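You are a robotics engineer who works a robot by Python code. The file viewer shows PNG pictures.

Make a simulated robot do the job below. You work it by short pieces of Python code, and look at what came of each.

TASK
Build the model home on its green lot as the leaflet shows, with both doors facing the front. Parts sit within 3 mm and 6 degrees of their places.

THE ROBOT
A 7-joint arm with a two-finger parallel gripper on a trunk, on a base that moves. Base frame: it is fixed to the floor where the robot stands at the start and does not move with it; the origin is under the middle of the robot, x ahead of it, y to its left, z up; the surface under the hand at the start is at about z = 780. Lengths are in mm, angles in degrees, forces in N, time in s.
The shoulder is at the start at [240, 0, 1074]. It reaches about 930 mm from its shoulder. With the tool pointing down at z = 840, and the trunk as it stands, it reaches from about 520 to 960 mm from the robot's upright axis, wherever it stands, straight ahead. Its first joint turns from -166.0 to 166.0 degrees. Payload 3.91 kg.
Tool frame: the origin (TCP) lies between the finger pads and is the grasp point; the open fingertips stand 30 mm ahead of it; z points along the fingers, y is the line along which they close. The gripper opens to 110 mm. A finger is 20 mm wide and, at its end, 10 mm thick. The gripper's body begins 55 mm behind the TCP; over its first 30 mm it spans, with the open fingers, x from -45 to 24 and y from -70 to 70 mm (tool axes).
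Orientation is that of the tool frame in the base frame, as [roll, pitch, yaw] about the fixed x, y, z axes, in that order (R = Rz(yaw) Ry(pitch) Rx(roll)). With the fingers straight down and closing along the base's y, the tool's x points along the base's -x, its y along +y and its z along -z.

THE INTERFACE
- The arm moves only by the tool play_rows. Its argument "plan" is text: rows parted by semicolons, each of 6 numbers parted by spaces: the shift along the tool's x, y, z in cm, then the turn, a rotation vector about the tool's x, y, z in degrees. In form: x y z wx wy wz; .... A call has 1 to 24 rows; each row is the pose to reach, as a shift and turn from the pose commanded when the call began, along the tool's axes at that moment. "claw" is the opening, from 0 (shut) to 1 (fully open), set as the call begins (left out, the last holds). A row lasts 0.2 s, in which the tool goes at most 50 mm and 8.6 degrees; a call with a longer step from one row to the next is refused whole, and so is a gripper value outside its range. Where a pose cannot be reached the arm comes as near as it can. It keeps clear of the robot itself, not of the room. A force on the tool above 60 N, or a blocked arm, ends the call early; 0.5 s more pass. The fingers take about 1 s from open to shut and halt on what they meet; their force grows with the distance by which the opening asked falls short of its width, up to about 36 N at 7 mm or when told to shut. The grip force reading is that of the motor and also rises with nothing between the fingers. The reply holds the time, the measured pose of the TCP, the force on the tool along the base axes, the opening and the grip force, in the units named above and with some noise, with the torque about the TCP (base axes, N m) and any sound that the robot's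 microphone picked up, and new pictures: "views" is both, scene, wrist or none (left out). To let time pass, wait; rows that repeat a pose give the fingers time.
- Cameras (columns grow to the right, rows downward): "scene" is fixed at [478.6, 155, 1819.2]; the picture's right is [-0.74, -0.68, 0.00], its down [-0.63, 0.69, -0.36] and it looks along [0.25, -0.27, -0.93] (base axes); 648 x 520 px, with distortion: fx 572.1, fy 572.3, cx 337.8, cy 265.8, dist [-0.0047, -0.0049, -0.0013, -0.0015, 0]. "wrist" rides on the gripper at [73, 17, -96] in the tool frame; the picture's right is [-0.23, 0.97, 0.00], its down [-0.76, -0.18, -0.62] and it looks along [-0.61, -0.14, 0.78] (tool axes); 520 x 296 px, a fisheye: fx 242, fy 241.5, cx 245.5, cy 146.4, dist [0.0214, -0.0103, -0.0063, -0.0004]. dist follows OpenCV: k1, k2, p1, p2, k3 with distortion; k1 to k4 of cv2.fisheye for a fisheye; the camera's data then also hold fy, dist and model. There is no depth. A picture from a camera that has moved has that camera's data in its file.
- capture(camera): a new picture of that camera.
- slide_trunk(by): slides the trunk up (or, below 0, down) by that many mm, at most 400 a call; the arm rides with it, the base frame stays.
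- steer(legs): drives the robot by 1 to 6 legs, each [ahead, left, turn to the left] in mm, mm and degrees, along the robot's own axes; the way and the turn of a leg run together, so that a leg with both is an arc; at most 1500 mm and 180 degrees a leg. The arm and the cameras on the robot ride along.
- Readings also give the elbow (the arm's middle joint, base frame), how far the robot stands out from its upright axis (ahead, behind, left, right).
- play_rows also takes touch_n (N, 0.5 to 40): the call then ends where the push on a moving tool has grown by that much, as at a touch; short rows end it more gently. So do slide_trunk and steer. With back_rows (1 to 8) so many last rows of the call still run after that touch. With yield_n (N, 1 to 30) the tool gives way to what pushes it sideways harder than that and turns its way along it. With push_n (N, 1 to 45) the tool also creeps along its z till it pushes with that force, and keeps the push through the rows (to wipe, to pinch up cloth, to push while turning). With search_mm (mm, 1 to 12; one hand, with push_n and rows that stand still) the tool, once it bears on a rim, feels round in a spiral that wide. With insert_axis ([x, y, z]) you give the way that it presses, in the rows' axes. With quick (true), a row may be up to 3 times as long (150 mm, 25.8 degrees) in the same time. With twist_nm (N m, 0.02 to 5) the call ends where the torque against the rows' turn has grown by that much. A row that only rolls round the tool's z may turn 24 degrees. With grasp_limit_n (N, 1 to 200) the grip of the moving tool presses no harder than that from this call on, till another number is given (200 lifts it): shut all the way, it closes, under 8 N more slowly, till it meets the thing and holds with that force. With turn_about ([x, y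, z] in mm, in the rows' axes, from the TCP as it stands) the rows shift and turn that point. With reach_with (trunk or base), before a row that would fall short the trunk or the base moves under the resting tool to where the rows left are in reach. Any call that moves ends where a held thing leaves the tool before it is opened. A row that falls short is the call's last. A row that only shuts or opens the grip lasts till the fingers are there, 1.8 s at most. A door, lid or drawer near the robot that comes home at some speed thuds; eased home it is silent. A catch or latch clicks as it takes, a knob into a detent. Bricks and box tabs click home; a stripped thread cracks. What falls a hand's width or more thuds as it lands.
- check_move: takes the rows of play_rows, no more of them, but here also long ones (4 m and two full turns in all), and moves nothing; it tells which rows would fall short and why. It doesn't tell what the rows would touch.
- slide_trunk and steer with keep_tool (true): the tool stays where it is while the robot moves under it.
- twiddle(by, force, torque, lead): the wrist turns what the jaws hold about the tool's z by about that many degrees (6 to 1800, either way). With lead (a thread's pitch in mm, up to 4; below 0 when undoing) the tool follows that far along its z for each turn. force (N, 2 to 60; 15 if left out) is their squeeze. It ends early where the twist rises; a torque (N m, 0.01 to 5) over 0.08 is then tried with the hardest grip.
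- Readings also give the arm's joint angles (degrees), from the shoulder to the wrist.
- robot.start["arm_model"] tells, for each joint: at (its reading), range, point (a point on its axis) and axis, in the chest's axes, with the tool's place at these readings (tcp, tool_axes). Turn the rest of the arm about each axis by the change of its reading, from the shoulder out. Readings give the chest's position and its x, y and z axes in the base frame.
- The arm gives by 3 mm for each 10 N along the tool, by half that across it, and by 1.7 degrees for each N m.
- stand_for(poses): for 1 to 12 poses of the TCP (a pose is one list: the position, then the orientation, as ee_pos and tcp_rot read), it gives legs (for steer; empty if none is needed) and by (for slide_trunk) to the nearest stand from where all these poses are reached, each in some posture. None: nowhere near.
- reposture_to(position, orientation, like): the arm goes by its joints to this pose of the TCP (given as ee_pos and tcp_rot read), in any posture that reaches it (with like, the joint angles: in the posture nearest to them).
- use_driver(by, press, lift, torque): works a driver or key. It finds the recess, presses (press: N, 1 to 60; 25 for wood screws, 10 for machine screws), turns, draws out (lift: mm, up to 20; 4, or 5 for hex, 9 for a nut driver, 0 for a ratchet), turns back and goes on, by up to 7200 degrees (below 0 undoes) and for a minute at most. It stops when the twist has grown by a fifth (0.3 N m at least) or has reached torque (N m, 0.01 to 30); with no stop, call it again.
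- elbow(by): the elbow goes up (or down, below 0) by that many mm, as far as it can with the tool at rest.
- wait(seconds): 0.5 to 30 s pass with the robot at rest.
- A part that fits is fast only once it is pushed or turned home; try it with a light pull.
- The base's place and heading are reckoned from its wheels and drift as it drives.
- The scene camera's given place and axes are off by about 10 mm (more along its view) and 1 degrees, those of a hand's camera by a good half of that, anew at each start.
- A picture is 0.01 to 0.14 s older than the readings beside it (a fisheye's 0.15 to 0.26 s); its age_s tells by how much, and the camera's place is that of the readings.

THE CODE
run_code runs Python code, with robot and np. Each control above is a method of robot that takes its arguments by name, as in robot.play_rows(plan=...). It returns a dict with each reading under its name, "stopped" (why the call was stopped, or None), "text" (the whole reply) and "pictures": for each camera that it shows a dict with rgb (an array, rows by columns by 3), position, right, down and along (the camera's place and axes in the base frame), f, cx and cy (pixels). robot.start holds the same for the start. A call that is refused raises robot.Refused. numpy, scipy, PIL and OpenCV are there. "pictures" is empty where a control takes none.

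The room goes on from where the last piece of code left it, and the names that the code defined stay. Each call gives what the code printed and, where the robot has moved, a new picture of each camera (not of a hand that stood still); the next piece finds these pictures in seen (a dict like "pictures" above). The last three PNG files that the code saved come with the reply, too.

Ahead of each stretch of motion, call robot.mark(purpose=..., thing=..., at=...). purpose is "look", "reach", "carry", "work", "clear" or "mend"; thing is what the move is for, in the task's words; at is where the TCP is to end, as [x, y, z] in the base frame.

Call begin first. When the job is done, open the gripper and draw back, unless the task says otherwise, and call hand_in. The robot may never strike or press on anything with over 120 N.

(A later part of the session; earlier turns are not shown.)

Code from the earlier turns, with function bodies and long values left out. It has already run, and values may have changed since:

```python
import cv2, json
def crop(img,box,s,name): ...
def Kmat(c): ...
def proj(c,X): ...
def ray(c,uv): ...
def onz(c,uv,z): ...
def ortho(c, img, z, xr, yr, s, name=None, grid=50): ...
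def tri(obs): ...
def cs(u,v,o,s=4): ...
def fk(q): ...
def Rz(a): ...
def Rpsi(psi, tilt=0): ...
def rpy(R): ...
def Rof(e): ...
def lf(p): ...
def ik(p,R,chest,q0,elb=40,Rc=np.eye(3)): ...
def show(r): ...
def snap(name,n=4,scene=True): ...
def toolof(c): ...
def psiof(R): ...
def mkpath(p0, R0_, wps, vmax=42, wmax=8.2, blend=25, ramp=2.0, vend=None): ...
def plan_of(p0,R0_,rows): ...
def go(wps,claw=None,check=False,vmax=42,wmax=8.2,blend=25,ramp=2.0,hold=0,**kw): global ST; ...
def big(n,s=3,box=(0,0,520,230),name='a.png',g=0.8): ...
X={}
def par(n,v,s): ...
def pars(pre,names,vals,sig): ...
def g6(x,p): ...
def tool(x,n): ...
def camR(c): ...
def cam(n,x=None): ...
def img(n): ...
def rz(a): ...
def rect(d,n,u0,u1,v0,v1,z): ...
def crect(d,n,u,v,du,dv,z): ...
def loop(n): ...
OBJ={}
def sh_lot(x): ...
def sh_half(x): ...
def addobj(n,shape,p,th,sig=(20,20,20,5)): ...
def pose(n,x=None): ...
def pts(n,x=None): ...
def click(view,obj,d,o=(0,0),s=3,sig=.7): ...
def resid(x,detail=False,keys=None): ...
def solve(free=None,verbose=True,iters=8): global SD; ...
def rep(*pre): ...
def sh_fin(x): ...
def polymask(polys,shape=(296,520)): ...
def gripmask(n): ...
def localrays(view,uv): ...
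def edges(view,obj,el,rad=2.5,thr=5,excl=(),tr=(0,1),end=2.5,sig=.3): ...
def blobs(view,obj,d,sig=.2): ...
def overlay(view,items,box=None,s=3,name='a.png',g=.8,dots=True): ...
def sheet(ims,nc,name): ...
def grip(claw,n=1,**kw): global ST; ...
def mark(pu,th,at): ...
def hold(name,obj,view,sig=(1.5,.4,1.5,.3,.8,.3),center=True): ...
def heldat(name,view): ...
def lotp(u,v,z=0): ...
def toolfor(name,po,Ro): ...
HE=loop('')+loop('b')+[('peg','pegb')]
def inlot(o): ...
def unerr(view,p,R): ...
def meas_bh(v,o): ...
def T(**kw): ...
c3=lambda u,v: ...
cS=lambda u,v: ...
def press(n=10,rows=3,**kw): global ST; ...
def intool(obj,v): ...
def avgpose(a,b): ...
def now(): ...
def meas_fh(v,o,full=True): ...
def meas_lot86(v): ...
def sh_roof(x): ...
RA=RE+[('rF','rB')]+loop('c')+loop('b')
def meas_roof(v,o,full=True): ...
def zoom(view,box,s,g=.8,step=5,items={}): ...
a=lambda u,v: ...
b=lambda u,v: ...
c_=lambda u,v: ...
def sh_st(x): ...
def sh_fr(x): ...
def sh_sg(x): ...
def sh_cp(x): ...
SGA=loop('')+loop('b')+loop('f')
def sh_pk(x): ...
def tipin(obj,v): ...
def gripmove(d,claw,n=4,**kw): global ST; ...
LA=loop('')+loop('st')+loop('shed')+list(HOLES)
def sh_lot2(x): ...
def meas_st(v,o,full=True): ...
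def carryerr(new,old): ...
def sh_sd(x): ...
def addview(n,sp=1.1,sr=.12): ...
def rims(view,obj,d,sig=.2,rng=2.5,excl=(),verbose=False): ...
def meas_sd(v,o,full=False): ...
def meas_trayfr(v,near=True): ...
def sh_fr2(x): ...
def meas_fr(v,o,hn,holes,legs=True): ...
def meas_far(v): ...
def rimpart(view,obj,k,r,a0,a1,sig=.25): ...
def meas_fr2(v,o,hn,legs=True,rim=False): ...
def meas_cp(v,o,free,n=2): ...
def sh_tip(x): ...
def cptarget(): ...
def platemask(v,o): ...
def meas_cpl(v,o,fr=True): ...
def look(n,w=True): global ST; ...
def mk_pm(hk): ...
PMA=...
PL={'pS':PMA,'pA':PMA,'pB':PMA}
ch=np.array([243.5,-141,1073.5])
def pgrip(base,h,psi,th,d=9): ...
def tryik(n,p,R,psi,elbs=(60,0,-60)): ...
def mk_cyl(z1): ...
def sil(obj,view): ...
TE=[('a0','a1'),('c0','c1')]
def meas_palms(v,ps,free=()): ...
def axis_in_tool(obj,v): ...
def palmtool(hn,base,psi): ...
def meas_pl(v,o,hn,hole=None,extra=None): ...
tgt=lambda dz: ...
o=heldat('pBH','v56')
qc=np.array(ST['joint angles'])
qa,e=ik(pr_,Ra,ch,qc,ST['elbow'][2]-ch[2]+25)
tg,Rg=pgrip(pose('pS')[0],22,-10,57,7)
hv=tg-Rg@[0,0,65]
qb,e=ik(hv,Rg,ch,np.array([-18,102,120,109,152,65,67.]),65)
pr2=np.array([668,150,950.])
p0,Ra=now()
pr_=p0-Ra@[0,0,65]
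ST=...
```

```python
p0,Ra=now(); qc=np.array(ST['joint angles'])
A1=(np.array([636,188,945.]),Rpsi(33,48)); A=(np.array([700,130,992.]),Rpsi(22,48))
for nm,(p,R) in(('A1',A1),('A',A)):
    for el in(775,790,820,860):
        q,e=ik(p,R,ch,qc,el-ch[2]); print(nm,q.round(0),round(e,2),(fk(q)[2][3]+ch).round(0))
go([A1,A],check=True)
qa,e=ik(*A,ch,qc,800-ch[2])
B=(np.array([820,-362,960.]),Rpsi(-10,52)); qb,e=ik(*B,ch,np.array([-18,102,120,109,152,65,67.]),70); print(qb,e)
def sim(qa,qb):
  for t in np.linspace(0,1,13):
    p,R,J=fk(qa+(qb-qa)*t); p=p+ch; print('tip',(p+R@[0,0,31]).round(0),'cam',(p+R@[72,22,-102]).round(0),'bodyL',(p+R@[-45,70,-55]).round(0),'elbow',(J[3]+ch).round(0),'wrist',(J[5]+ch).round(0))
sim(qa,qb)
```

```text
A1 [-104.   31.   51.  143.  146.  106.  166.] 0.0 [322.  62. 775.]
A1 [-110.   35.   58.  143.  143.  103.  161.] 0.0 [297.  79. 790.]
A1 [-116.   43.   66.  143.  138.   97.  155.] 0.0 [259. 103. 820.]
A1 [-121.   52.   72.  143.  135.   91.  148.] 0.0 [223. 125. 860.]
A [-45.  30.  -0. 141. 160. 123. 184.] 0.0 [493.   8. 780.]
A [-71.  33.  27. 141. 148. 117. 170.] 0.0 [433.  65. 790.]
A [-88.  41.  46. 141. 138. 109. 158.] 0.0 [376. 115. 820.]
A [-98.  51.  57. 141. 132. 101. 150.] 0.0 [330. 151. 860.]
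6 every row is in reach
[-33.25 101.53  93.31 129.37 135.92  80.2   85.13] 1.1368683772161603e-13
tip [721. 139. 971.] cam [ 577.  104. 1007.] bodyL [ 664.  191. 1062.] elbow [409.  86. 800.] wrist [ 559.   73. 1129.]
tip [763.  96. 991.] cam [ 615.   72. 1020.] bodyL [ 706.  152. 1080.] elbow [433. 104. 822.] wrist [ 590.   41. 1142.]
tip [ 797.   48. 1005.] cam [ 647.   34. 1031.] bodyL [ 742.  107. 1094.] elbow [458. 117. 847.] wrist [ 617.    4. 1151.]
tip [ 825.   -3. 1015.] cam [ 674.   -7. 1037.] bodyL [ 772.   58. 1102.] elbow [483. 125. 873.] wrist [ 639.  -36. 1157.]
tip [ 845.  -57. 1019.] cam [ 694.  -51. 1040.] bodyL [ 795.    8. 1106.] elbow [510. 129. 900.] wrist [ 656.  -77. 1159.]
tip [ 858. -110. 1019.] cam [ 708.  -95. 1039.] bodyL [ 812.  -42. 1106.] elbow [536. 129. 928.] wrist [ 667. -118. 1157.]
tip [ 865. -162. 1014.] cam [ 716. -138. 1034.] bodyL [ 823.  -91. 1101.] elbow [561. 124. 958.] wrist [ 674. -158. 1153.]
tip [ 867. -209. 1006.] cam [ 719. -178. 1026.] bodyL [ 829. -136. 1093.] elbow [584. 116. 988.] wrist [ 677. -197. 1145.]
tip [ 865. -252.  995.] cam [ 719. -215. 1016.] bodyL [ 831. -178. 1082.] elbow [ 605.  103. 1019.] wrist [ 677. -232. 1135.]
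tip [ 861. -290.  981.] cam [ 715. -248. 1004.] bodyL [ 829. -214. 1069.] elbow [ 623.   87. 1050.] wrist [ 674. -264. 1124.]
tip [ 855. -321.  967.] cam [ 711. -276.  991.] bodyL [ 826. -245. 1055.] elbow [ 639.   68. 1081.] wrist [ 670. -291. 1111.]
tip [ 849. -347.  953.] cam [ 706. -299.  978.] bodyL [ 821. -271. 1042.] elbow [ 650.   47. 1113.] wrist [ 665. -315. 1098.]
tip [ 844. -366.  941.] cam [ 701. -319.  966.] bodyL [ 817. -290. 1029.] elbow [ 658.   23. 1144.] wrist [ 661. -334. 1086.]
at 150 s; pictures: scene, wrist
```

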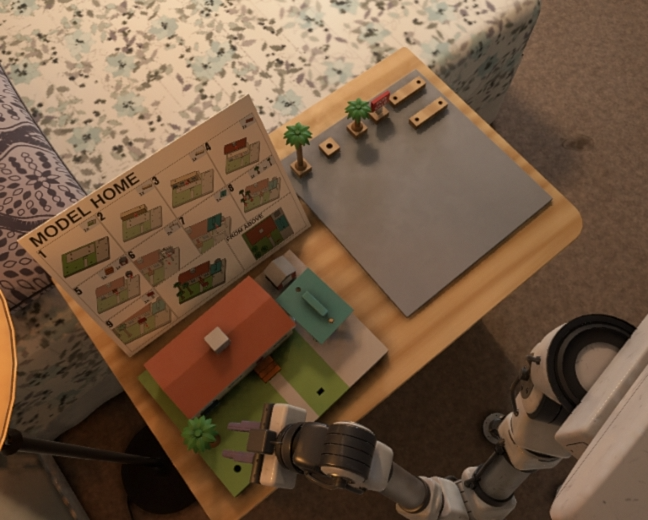

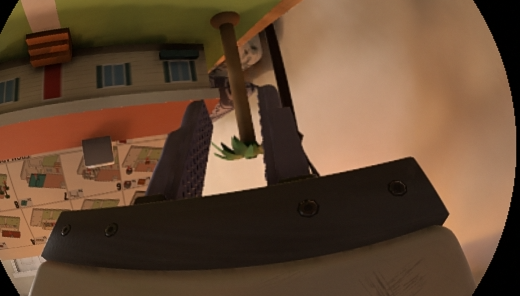

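```python
tg,Rg=pgrip(pose('pS')[0],22,-10,57,7)
mark('reach','short palm',tg)
go([A1,A],blend=15,vmax=30)
print(ST['elbow']); sim(np.array(ST['joint angles']),qb)
```

```text
t 151.6 pos [700.9, 129.9, 990.9] rot [-179.7, 47.5, -157.7] F [-0.4, 0.4, 0.0] T [0.03, -0.01, 0.02] w 30.0 ff 0.0 
 q [-104.1, 59.2, 64.5, 140.4, 127.5, 93.1, 143.2] chest [243.8, -141.5, 1076.1] base [103.3, -141.3, 0.2] stopped None
  joints allow a turn about the tool's z of [50.0, -340.0]
 rows 7 now [701.49 129.34 991.29] psi 22.06 err [ 1.49 -0.66 -0.71] [-0.41  0.29  0.06]
[297.3, 175.4, 902.6]
tip [723. 138. 969.] cam [ 579.  103. 1005.] bodyL [ 666.  191. 1060.] elbow [297. 174. 902.] wrist [ 561.   73. 1128.]
tip [755. 101. 966.] cam [ 609.   75. 1004.] bodyL [ 702.  158. 1057.] elbow [329. 187. 921.] wrist [ 592.   47. 1127.]
tip [783.  62. 962.] cam [ 636.   44. 1001.] bodyL [ 733.  122. 1053.] elbow [363. 195. 940.] wrist [ 618.   17. 1125.]
tip [806.  21. 958.] cam [659.  10. 999.] bodyL [ 760.   83. 1050.] elbow [398. 198. 959.] wrist [ 640.  -16. 1122.]
tip [825. -22. 954.] cam [678. -26. 996.] bodyL [ 783.   42. 1046.] elbow [434. 196. 979.] wrist [ 659.  -51. 1119.]
tip [840. -65. 951.] cam [693. -62. 992.] bodyL [ 801.    0. 1043.] elbow [ 470.  190. 1000.] wrist [ 673.  -87. 1115.]
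tip [ 851. -109.  947.] cam [ 704. -100.  988.] bodyL [ 815.  -42. 1039.] elbow [ 505.  178. 1020.] wrist [ 682. -124. 1111.]
tip [ 858. -153.  944.] cam [ 712. -137.  984.] bodyL [ 824.  -85. 1036.] elbow [ 539.  162. 1041.] wrist [ 688. -161. 1107.]
tip [ 862. -197.  941.] cam [ 715. -175.  980.] bodyL [ 830. -128. 1033.] elbow [ 570.  141. 1061.] wrist [ 689. -198. 1102.]
tip [ 862. -240.  940.] cam [ 716. -212.  976.] bodyL [ 831. -170. 1031.] elbow [ 598.  116. 1082.] wrist [ 687. -234. 1098.]
tip [ 859. -283.  939.] cam [ 714. -248.  972.] bodyL [ 830. -211. 1030.] elbow [ 622.   88. 1103.] wrist [ 681. -269. 1094.]
tip [ 853. -325.  939.] cam [ 709. -284.  969.] bodyL [ 825. -251. 1029.] elbow [ 642.   57. 1123.] wrist [ 673. -302. 1090.]
tip [ 844. -366.  941.] cam [ 701. -319.  966.] bodyL [ 817. -290. 1029.] elbow [ 658.   23. 1144.] wrist [ 661. -334. 1086.]
at 152 s; pictures: scene, wrist
```

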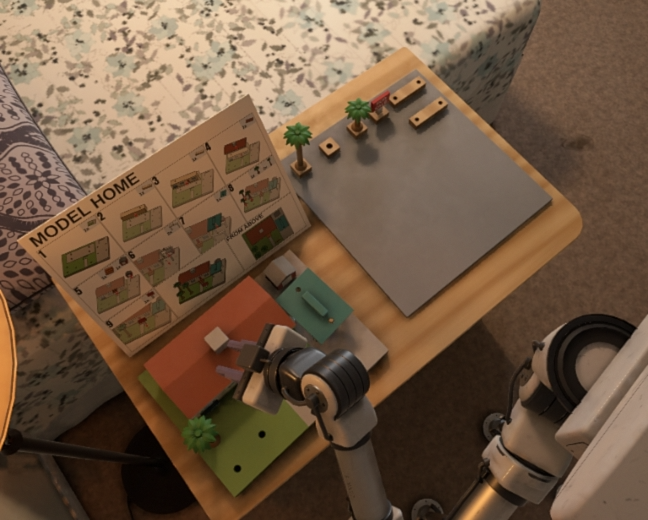

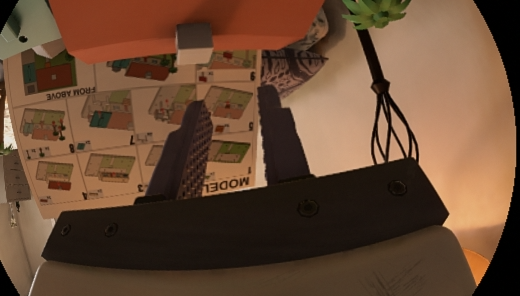

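```python
B=(np.array([832,-367,930.]),Rpsi(-10,55)); qb,e=ik(*B,ch,qb,60); print(qb,e)
ST=robot.reposture_to(position=[float(a) for a in B[0]],orientation=[float(a) for a in rpy(B[1])],like=[float(a) for a in qb]); show(ST); print(ST['elbow'])
if not ST['stopped'] and ST['elbow'][2]>1050:
    hv=tg-Rg@[0,0,42]
    go([(tg-Rg@[0,0,70],Rg),(hv,Rg)],vmax=25,blend=14,claw=27/110); print(ST['elbow'])
    look('v57'); PL.pop('pB'); meas_palms('v57',list(PL)); axis_in_tool('pS','v57')
    overlay('v57',dict(PL,sign=SGA),(60,0,380,200),5,name='a.png',g=.65)
```

```text
[-31.26 100.53  99.67 127.97 143.97  78.38  80.88] 2.2737367544323206e-13
t 154.7 pos [831.9, -368.8, 929.0] rot [179.5, 55.0, 169.9] F [0.3, 0.0, 0.2] T [0.01, -0.01, -0.02] w 30.0 ff 0.0 
 q [-30.6, 101.6, 100.5, 127.8, 143.7, 78.2, 79.8] chest [243.9, -141.5, 1075.5] base [103.3, -141.3, 0.2] stopped None
[662.9, 11.6, 1143.8]
t 156.4 pos [879.9, -376.1, 858.9] rot [-180.0, 57.0, 169.9] F [0.4, 0.1, 0.0] T [0.01, -0.02, -0.02] w 26.7 ff 0.1 
 q [-27.0, 95.0, 109.5, 117.8, 155.3, 71.8, 78.0] chest [243.8, -141.5, 1075.5] base [103.3, -141.3, 0.2] stopped None
  joints allow a turn about the tool's z of [120.0, -270.0]
 rows 6 now [ 879.75 -375.82  859.52] psi -10.10 err [-0.3   1.34  0.5 ] [-0.07  0.01 -0.1 ]
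[681.6, -6.9, 1094.1]
  meanF [0.13, 0.2, -0.1] [0.02, 0.01, 0.01]
rms 0.16
v57. x=-0.13(0.15) y=1.54(0.20) z=-0.61(0.20) a=0.02(0.11) b=0.01(0.12) c=0.06(0.10)
crosses x=0 at [ 0.   -2.98 66.71] h 21.5 axis [-0.84 -0.   -0.54]
at 157 s; pictures: scene, wrist, a.png
```

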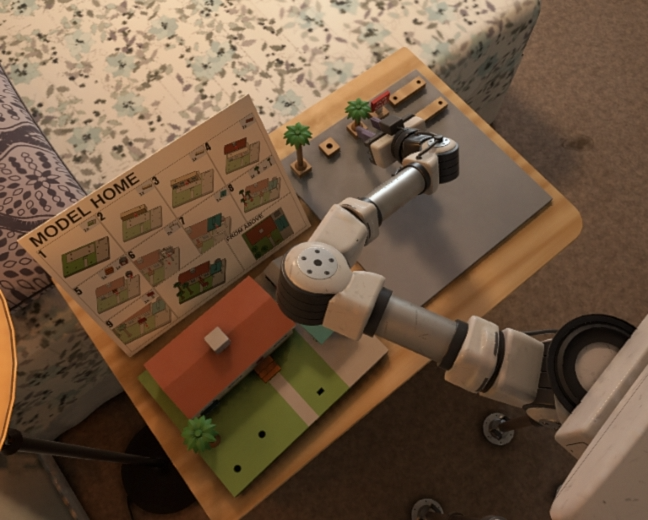

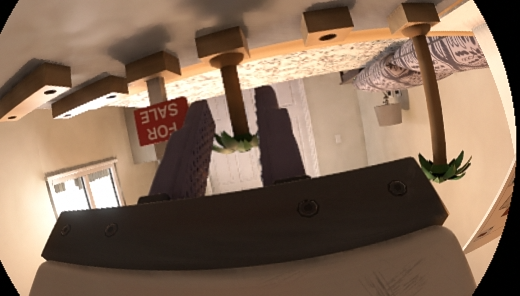

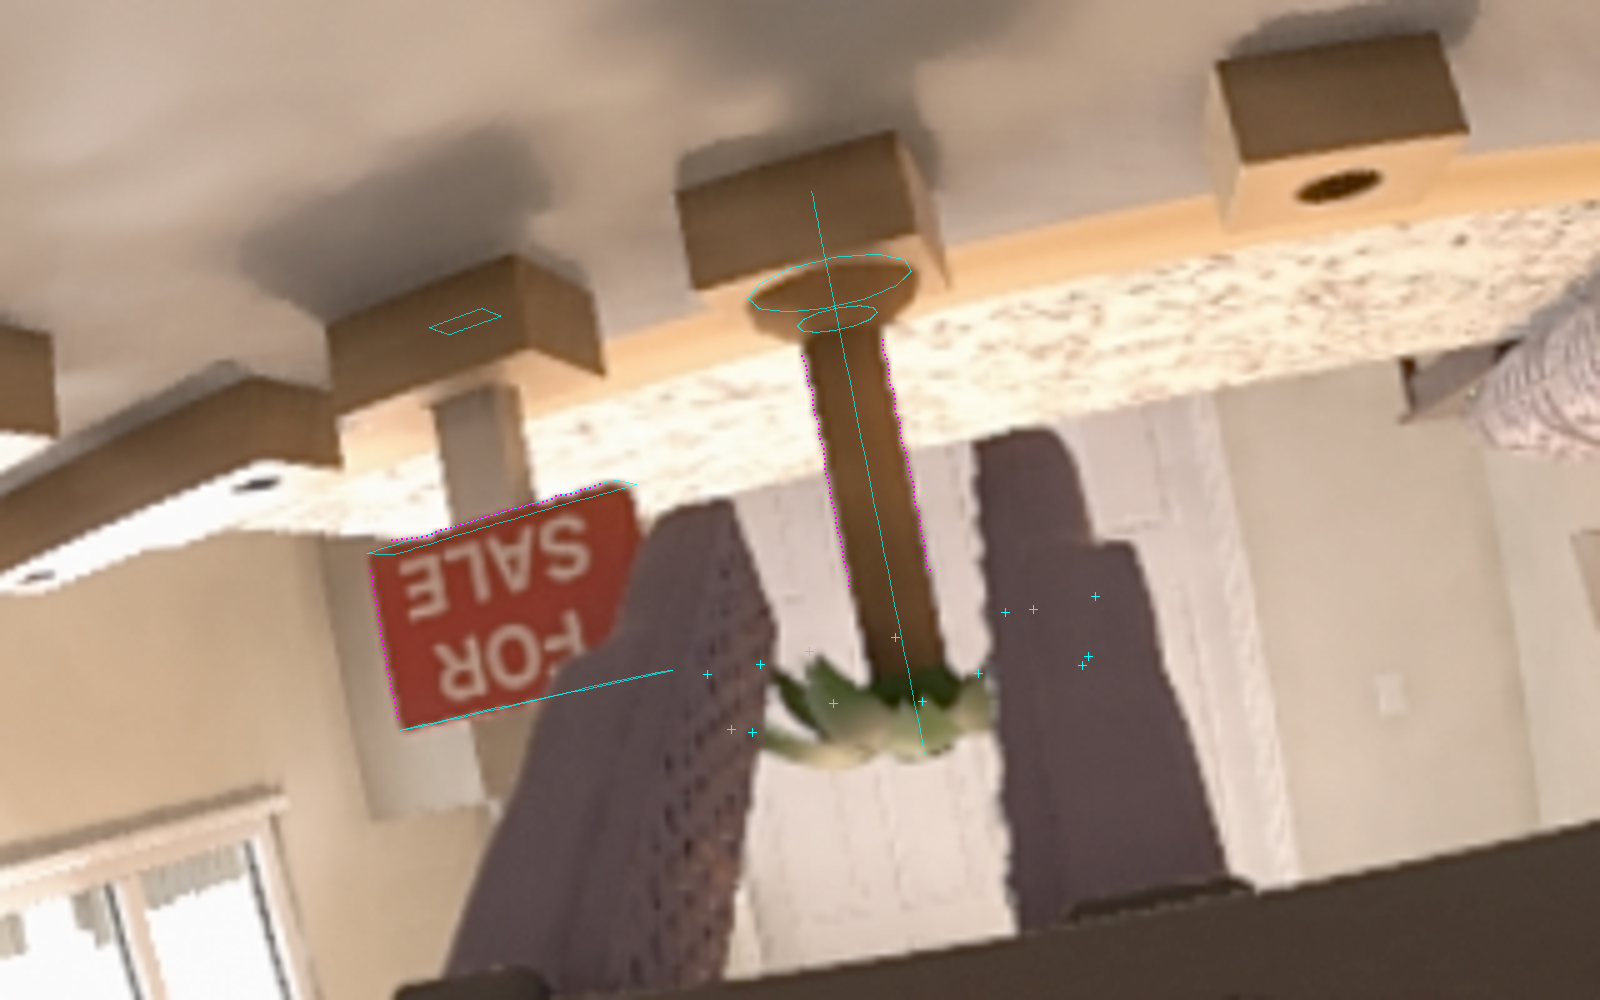

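```python
tg,Rg=pgrip(pose('pS')[0],23,-10,57,7)
go([unerr('v57',tg-Rg@[0,0,20],Rg),unerr('v57',tg,Rg)],vmax=10,blend=8)
look('v58'); meas_palms('v58',list(PL)); cr=axis_in_tool('pS','v58'); print(ST['elbow'])
overlay('v58',dict(PL,sign=SGA),(60,0,380,200),5,name='a.png',g=.65)
hold('pSH','pS','v58',sig=(1,.3,1,.5,1.2,.5))
h2=pts('lot')['p2']; p0,Ra=now()
wpS=[(p0+[0,0,40],Ra),palmtool('pSH',[872,-300,895],8),palmtool('pSH',[822,-60,925],38),palmtool('pSH',[718,130,925],68),palmtool('pSH',h2+[0,-18,90],82),palmtool('pSH',h2+[0,0,28],82)]
def simc(wp,elb=50,**kw):
    p0,Ra=now(); q=np.array(ST['joint angles']); 
    for p,R in mkpath(p0,Ra,wp,**kw):
        q,e=ik(p,R,ch,q,elb); print(p.round(0),'cam',(p+R@[72,22,-102]).round(0),q.round(0),round(e,1))
simc(wpS,blend=40,vmax=40,ramp=3)
```

```text
t 158.6 pos [914.9, -386.0, 837.9] rot [-180.0, 57.0, 169.9] F [0.2, 0.3, -0.4] T [0.01, 0.05, 0.04] w 26.7 ff 0.1 
 q [-24.1, 92.8, 111.1, 109.6, 156.4, 67.2, 79.3] chest [243.8, -141.5, 1075.5] base [103.3, -141.3, 0.2] stopped None
  joints allow a turn about the tool's z of [130.0, -270.0]
 rows 7 now [ 914.18 -386.21  838.51] psi -10.12 err [-0.68 -1.39  0.76] [-0.   -0.04 -0.05]
  meanF [0.06, -0.03, 0.17] [-0.03, 0.0, -0.03]
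rms 0.16
v58. x=0.62(0.12) y=1.98(0.11) z=-1.63(0.16) a=0.02(0.10) b=0.01(0.11) c=0.06(0.07)
crosses x=0 at [ 0.    1.08 23.81] h 23.1 axis [-0.84 -0.   -0.54]
[686.9, -21.0, 1080.7]
[ 914. -386.  845.] cam [ 795. -343.  840.] [-21. 100. 116. 110. 153.  64.  72.] 0.0
[ 914. -386.  862.] cam [ 795. -343.  857.] [-23. 100. 113. 111. 152.  65.  75.] 0.0
[ 906. -375.  883.] cam [ 785. -337.  878.] [-25. 100. 109. 114. 150.  70.  77.] 0.0
[ 884. -346.  904.] cam [ 760. -321.  899.] [-29.  99. 105. 119. 148.  79.  76.] 0.0
[ 865. -318.  920.] cam [ 738. -306.  916.] [-32.  99. 102. 124. 146.  87.  74.] 0.0
[ 850. -286.  932.] cam [ 724. -286.  927.] [-35.  99. 100. 128. 144.  92.  73.] 0.0
[ 842. -250.  938.] cam [ 715. -260.  933.] [-39.  99.  98. 130. 143.  96.  72.] 0.0
[ 834. -212.  943.] cam [ 709. -234.  938.] [-44.  99.  97. 133. 142.  98.  71.] 0.0
[ 827. -175.  948.] cam [ 704. -207.  943.] [-49.  99.  96. 134. 142. 100.  70.] 0.0
[ 819. -138.  953.] cam [ 700. -180.  948.] [-53.  98.  95. 136. 141. 102.  70.] 0.0
[ 812. -100.  957.] cam [ 696. -153.  952.] [-58.  98.  94. 137. 140. 103.  70.] 0.0
[800. -64. 960.] cam [ 690. -126.  955.] [-63.  98.  94. 138. 140. 105.  69.] 0.0
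[784. -30. 961.] cam [ 680. -102.  956.] [-67.  98.  93. 139. 139. 107.  68.] 0.0
[766.   4. 961.] cam [670. -78. 956.] [-72.  98.  93. 140. 138. 108.  67.] 0.0
[749.  38. 961.] cam [661. -53. 956.] [-77.  98.  93. 140. 138. 109.  66.] 0.0
[731.  72. 961.] cam [652. -27. 956.] [-81.  98.  93. 140. 138. 110.  65.] 0.0
[712. 105. 959.] cam [643.  -1. 954.] [-86.  98.  94. 140. 137. 110.  65.] 0.0
[689. 134. 953.] cam [628.  23. 948.] [-91.  98.  95. 140. 138. 109.  64.] 0.0
[663. 162. 944.] cam [610.  47. 939.] [-96.  99.  97. 141. 140. 108.  64.] 0.0
[637. 189. 934.] cam [591.  71. 929.] [-101.   99.   99.  141.  141.  106.   63.] 0.0
[620. 211. 915.] cam [581.  91. 910.] [-104.   99.  103.  140.  144.  103.   62.] 0.0
[616. 222. 890.] cam [577. 101. 885.] [-103.  100.  108.  138.  147.  100.   59.] 0.0
[616. 227. 871.] cam [577. 106. 866.] [-102.  100.  112.  137.  149.   98.   57.] 0.0
[616. 229. 865.] cam [577. 108. 860.] [-102.  100.  113.  136.  149.   97.   56.] 0.0
at 159 s; pictures: scene, wrist, a.png
```

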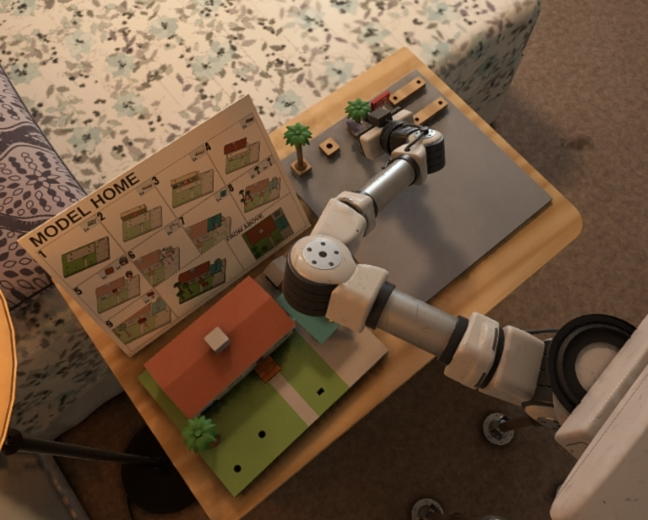

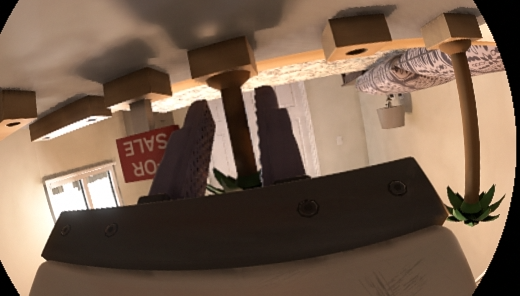

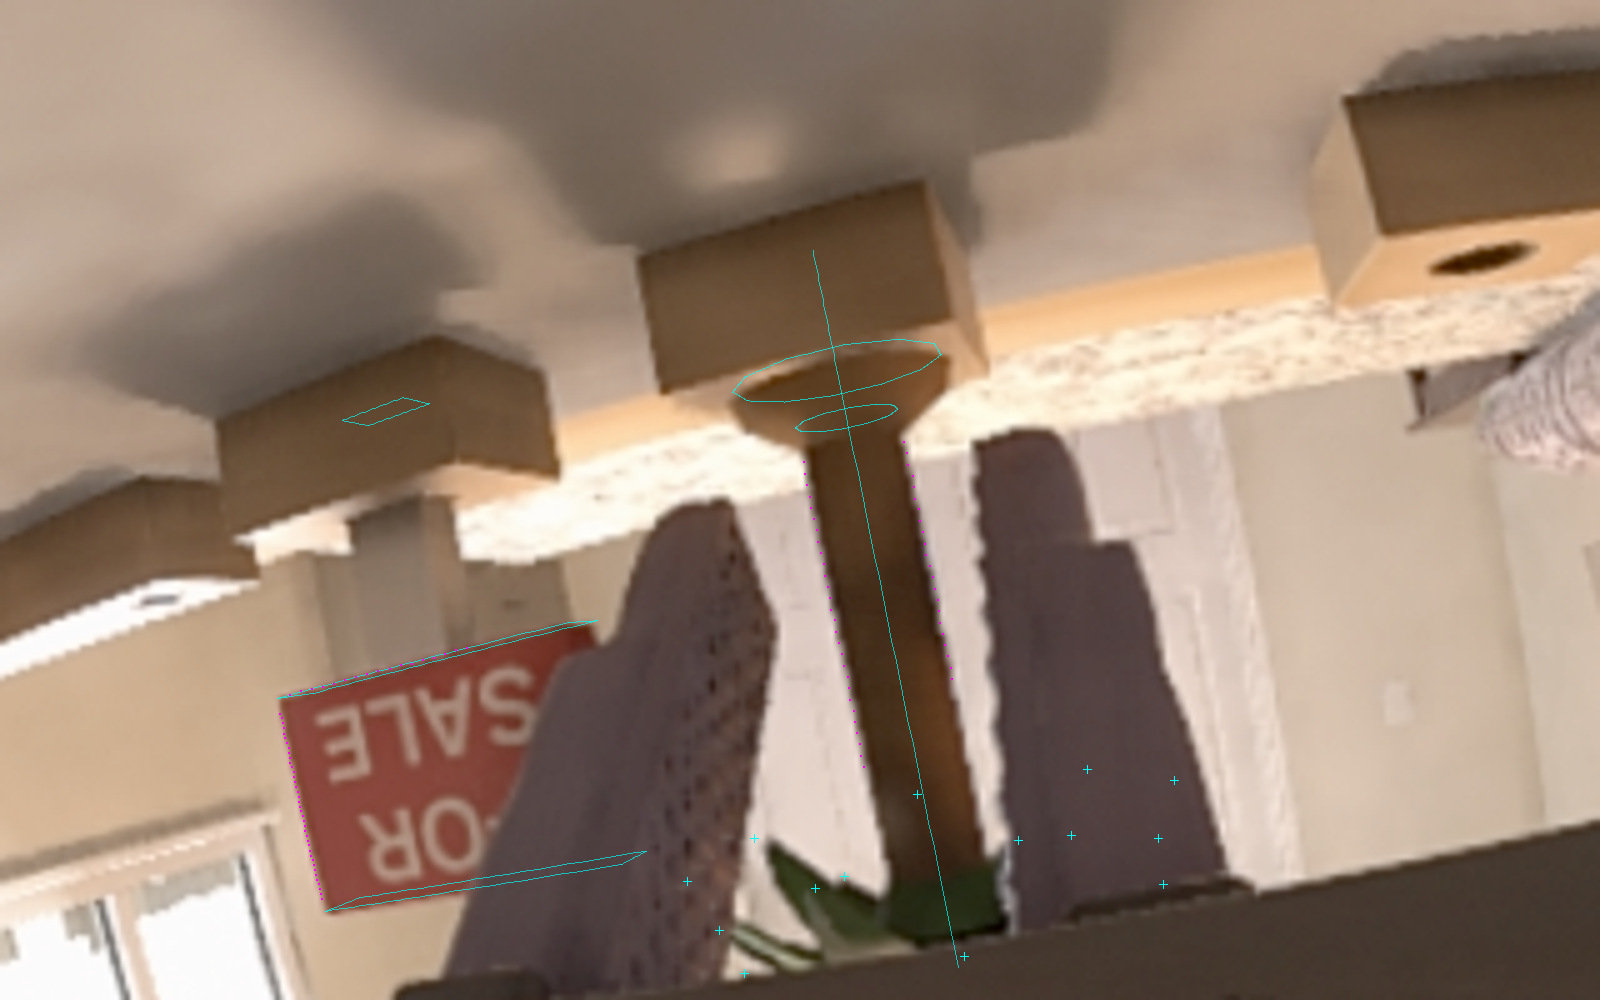

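```python
gripmove(now()[1]@[0,.7,0],0,grasp_limit_n=18)
if not ST['stopped'] and 9<ST['gripper_width']<14:
    p0,Ra=now()
    wpS=[(p0+[0,0,42],Ra),palmtool('pSH',[872,-300,895],8),palmtool('pSH',[822,-60,925],38),palmtool('pSH',[715,130,925],68),palmtool('pSH',h2+[-6,-16,90],82),palmtool('pSH',h2+[-4,0,27],82)]
    mark('carry','short palm',palmtool('pSH',h2,82)[0])
    go(wpS,blend=40,vmax=41,ramp=3); print(ST['elbow'])
    look('v59'); o=heldat('pSH','v59')
    overlay('v59',{o:PMA,'lot':LA,'roofP':RA,'fhP':HE,'pBP':PMA[:2]},name='a.png',g=.6)
    overlay('S:v59',{o:PMA[:16],'lot':LA,'pBP':PMA[:2]},(160,380,340,520),7,name='b.png',g=.6)
```

```text
t 160.9 pos [913.8, -385.3, 837.6] rot [-180.0, 57.0, 169.9] F [-0.7, -0.9, -0.6] T [0.02, -0.01, -0.01] w 10.8 ff 15.9 
 q [-24.1, 92.9, 111.1, 109.7, 156.4, 67.2, 79.3] chest [243.8, -141.5, 1075.5] base [103.3, -141.3, 0.2] stopped None
  mean force [-0.08, 0.12, -0.11]
  joints allow a turn about the tool's z of [130.0, -270.0]
t 165.9 pos [615.3, 231.7, 860.9] rot [179.8, 56.9, -98.2] F [0.2, 0.5, -0.1] T [0.03, 0.01, -0.01] w 10.8 ff 16.6 
 q [-101.6, 101.0, 114.4, 136.0, 149.2, 96.0, 55.2] chest [243.9, -141.5, 1075.7] base [103.3, -141.3, 0.2] stopped None
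  joints allow a turn about the tool's z of [40.0, -250.0]
 rows 23 now [615.23 232.   860.8 ] psi 81.88 err [ 2.84  3.28 -3.34] [-0.12  0.05 -0.12]
[302.0, 216.0, 1129.2]
  meanF [-0.18, 0.02, 0.15] [-0.05, 0.0, 0.0]
at 166 s; pictures: scene, wrist, a.png, b.png
```

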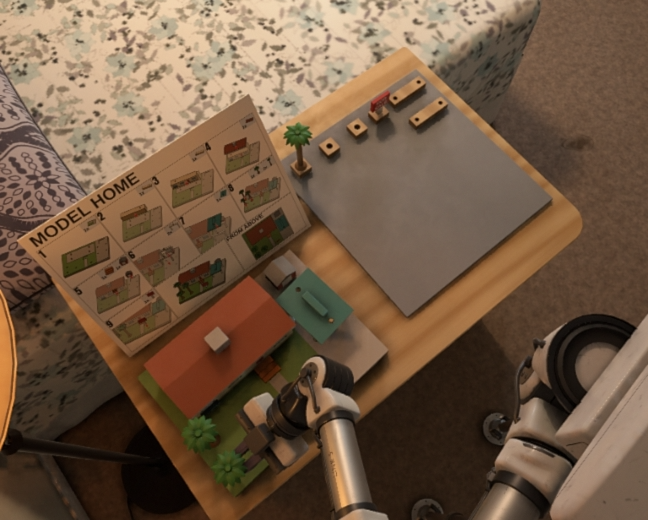

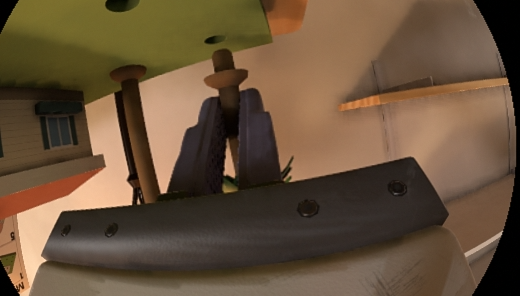

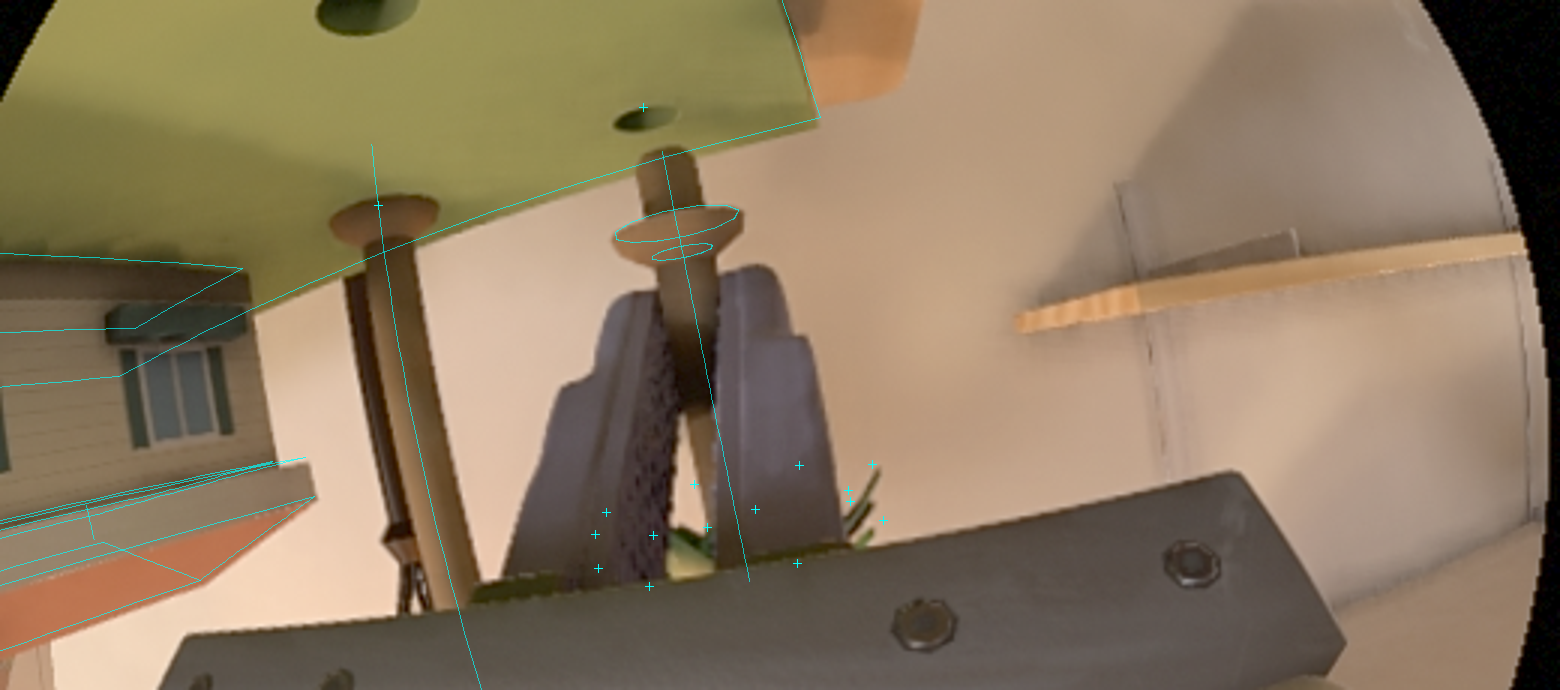

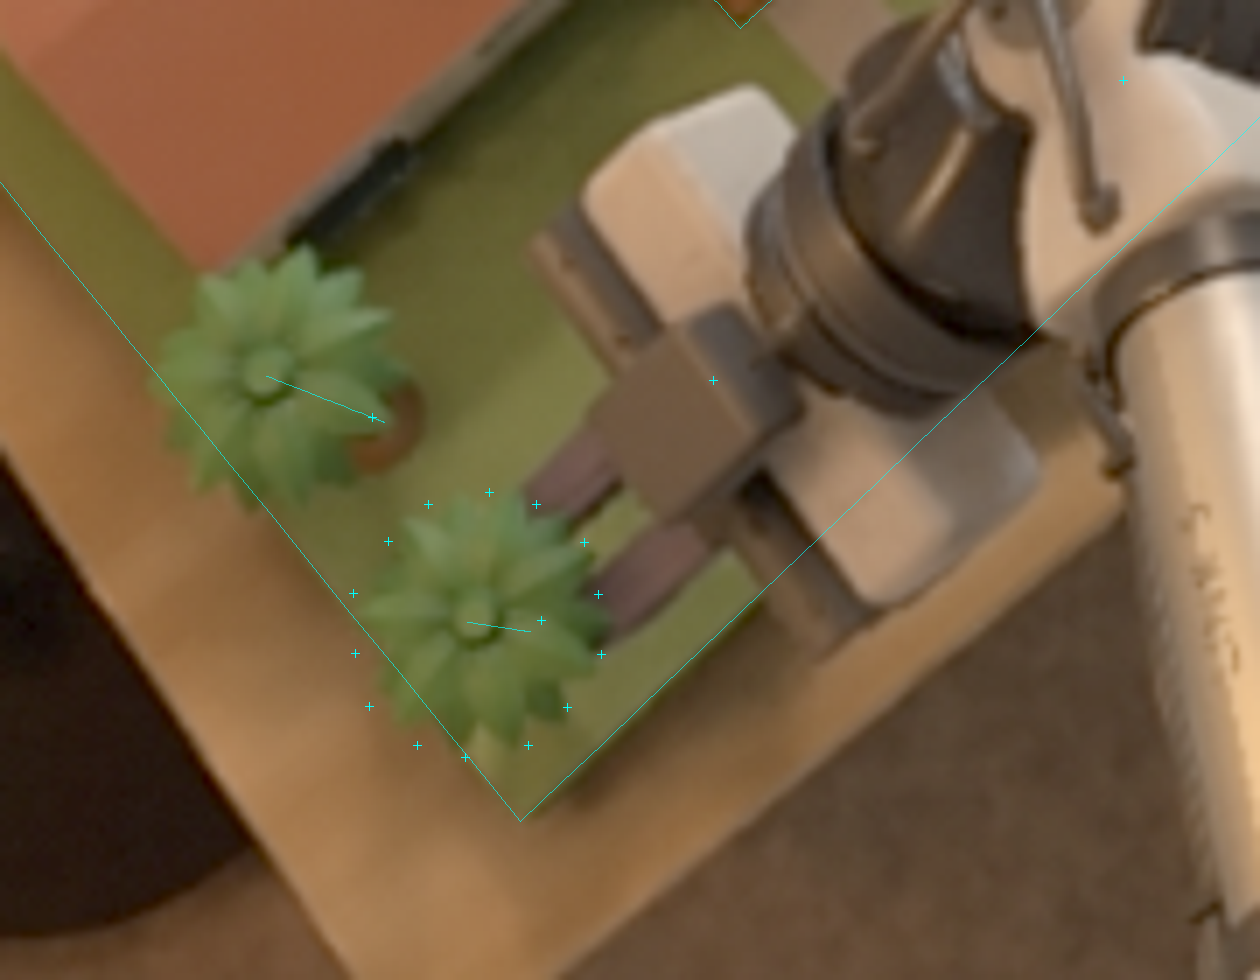

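```python
click('S:v59',o,{'top':(474,618)},(160,380),7,.3)
click('v59','lot',{'p2':(645,119),'FL':(819,127),'p3':(367,10)},sig=1); addview('v59',2)
solve(['v59.'],verbose=False)
def meas_pl2(v,o,hn,holes={}):
    for it in range(3):
        r=[4,2.5,1.8][it]; s=sil(o,v); c=cam(v); P_=pts(o)
        ex=[cv2.convexHull(proj(c,[P_['base']+(P_['c%d'%i]-P_['base'])*1.35+[0,0,z] for i in range(12) for z in(z0,60)]).astype(np.float32))[:,0] for P_,z0 in [(pts(o),-17)]+[(pts(k),-1) for k in('pBP','pSP') if k in OBJ]]
        edges(v,'roofP',[('FL','BL'),('BL','rB'),('bBL','BL')],rad=r,excl=ex)
        edges(v,'lot',[('FL','BL')],rad=r,tr=(0,.55),excl=ex); edges(v,'lot',[('FL','FR')],rad=r,tr=(0,.4),excl=ex,thr=3); edges(v,'fhP',[('bBL','BL')],rad=r,tr=(.3,.9),thr=4,excl=ex)
        edges(v,s,TE,rad=min(r,2.5),tr=(.03,.4),thr=4)
        for k,(a0,a1) in holes.items(): rimpart(v,'lot',k,6.75,a0,a1,.35)
        solve([v+'.',hn+'.'],verbose=it==2,iters=3)
    rep(v+'.',hn+'.'); q,Q=pose('lot'); P_=pts(o); tip=Q.T@(P_['tip']-q); print('tip',tip,'top',Q.T@(P_['top']-q),'holes',[(round(X['lot_p%du'%i],1),round(X['lot_p%dv'%i],1)) for i in(1,2,3)]); return tip
meas_pl2('v59',o,'pSH',{'p2':(0,359),'p3':(-10,170)})
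overlay('v59',{o:PMA,'lot':LA,'roofP':RA,'fhP':HE,'pBP':PMA[:2]},(0,0,320,210),5,name='a.png',g=.6)
print(ST['elbow'])
```

```text
edge ('v59', 'roofP', 'bBL', 'BL') 9 0.64
rms 0.32
v59. x=-0.80(0.10) y=-2.01(0.19) z=-1.35(0.12) a=-0.16(0.07) b=-0.09(0.07) c=-0.00(0.08)
pSH. x=19.19(0.93) y=-0.08(0.28) z=36.43(0.90) a=-0.14(0.46) b=0.27(0.73) c=0.22(0.40)
tip [-105.88  148.79    7.62] top [-105.59  149.67   91.9 ] holes [(-39.9, 148.2), (-104.1, 148.1), (-90.0, 82.0)]
[304.5, 215.3, 1129.8]
at 166 s; pictures: a.png
```

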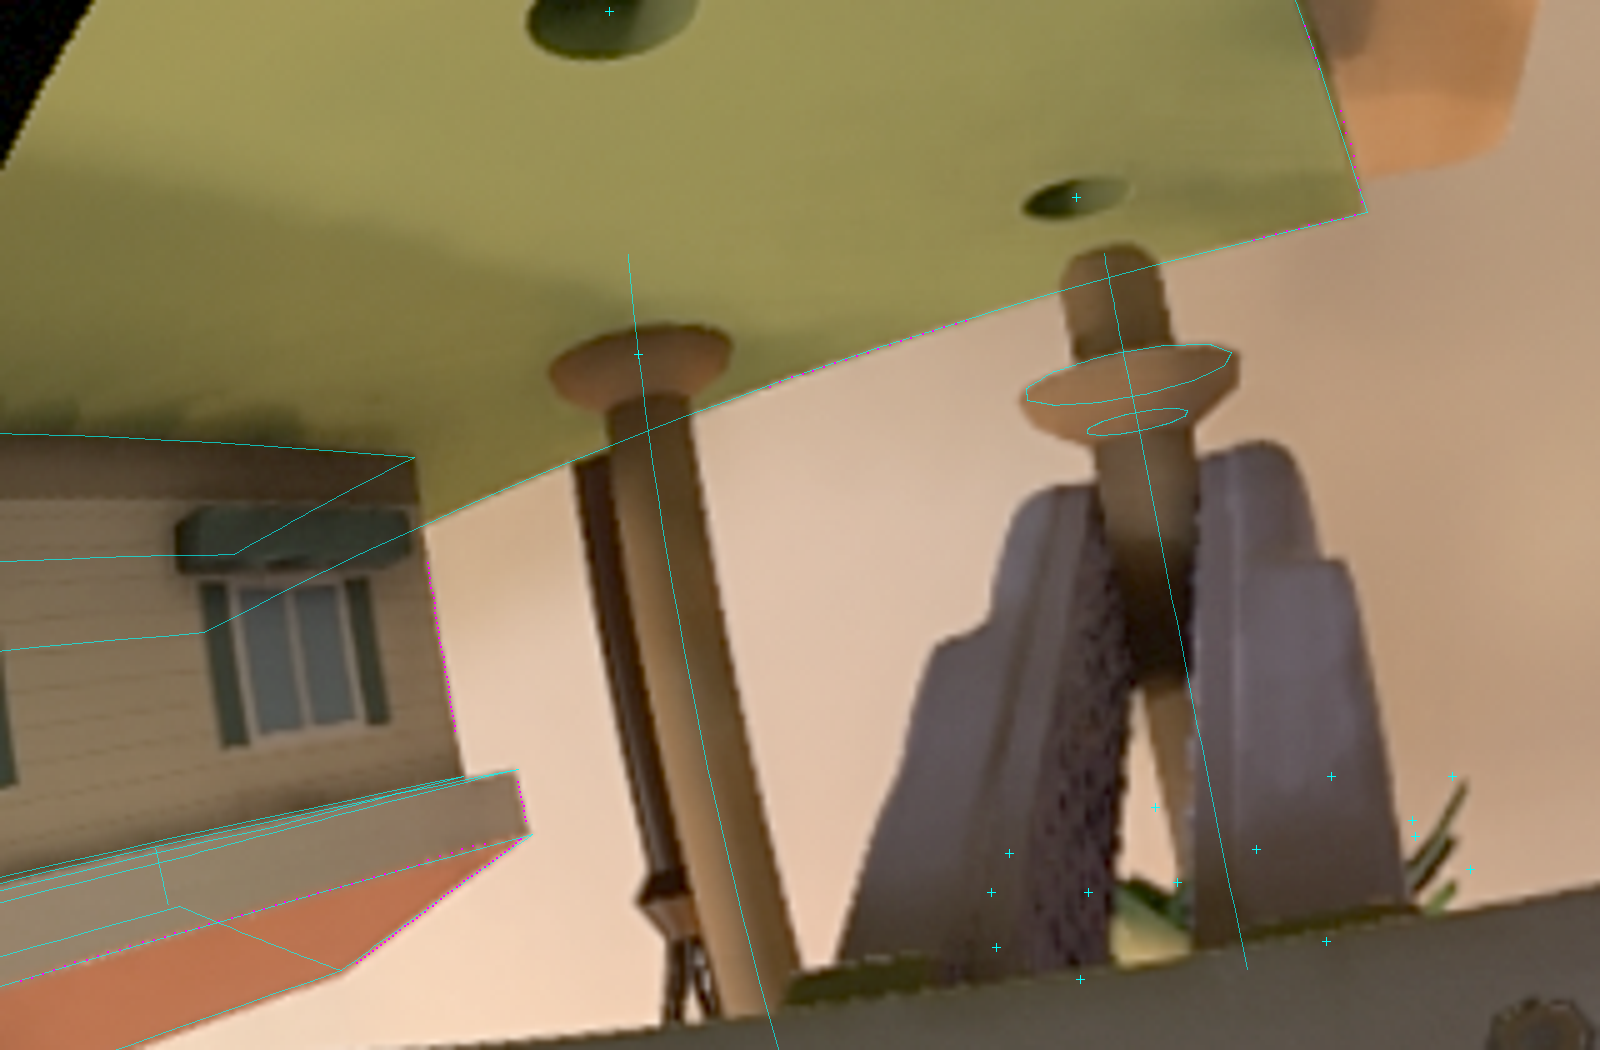

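```python
p0,Ra=now(); d=pose('lot')[1]@[2.2,-.7,0]
go([(p0+d+[0,0,-5],Ra),(p0+d+[0,0,-27.5],Ra)],vmax=3.5,blend=1,touch_n=5)
look('v60'); o=heldat('pSH','v60'); carryerr('v60','v59'); tip=meas_pl2('v60',o,'pSH'); print(ST['elbow'])
overlay('v60',{o:PMA,'lot':LA},(0,30,320,210),5,name='a.png',g=.6)
```

```text
t 169.2 pos [616.8, 230.3, 838.7] rot [180.0, 56.8, -98.4] F [0.2, -1.4, -0.7] T [-0.03, -0.02, -0.04] w 10.8 ff 16.0 
 q [-100.5, 98.6, 117.3, 134.6, 152.1, 96.2, 54.3] chest [242.3, -141.3, 1074.6] base [103.3, -141.3, 0.2] stopped stopped in row 11: the force on the tool changed by as much as was asked; the commanded pose now lies on the row's line, as far along as the tool got
  joints allow a turn about the tool's z of [50.0, -240.0]
  stopped in row 11 the force on the tool changed by as much as was asked; the commanded pose now lies on the row's line, as far along as the tool got
 rows 11 now [617.23 230.08 838.77] psi 81.72 err [-0.25 -0.88  5.17] [-0.08  0.03  0.01]
  meanF [0.28, -1.43, -0.17] [-0.08, 0.0, -0.06]
  edge ('v60', 'roofP', 'bBL', 'BL') 9 0.67
rms 0.4
v60. x=-0.76(0.10) y=-1.62(0.40) z=-1.39(0.15) a=-0.20(0.09) b=-0.19(0.08) c=0.31(0.15)
pSH. x=19.19(0.93) y=-0.08(0.28) z=36.43(0.90) a=-0.14(0.46) b=0.27(0.72) c=0.22(0.39)
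tip [-104.01  147.52  -14.83] top [-103.84  148.68   69.44] holes [(-39.9, 148.2), (-104.1, 148.1), (-90.0, 82.0)]
[309.0, 214.3, 1108.3]
at 170 s; pictures: scene, wrist, a.png
```

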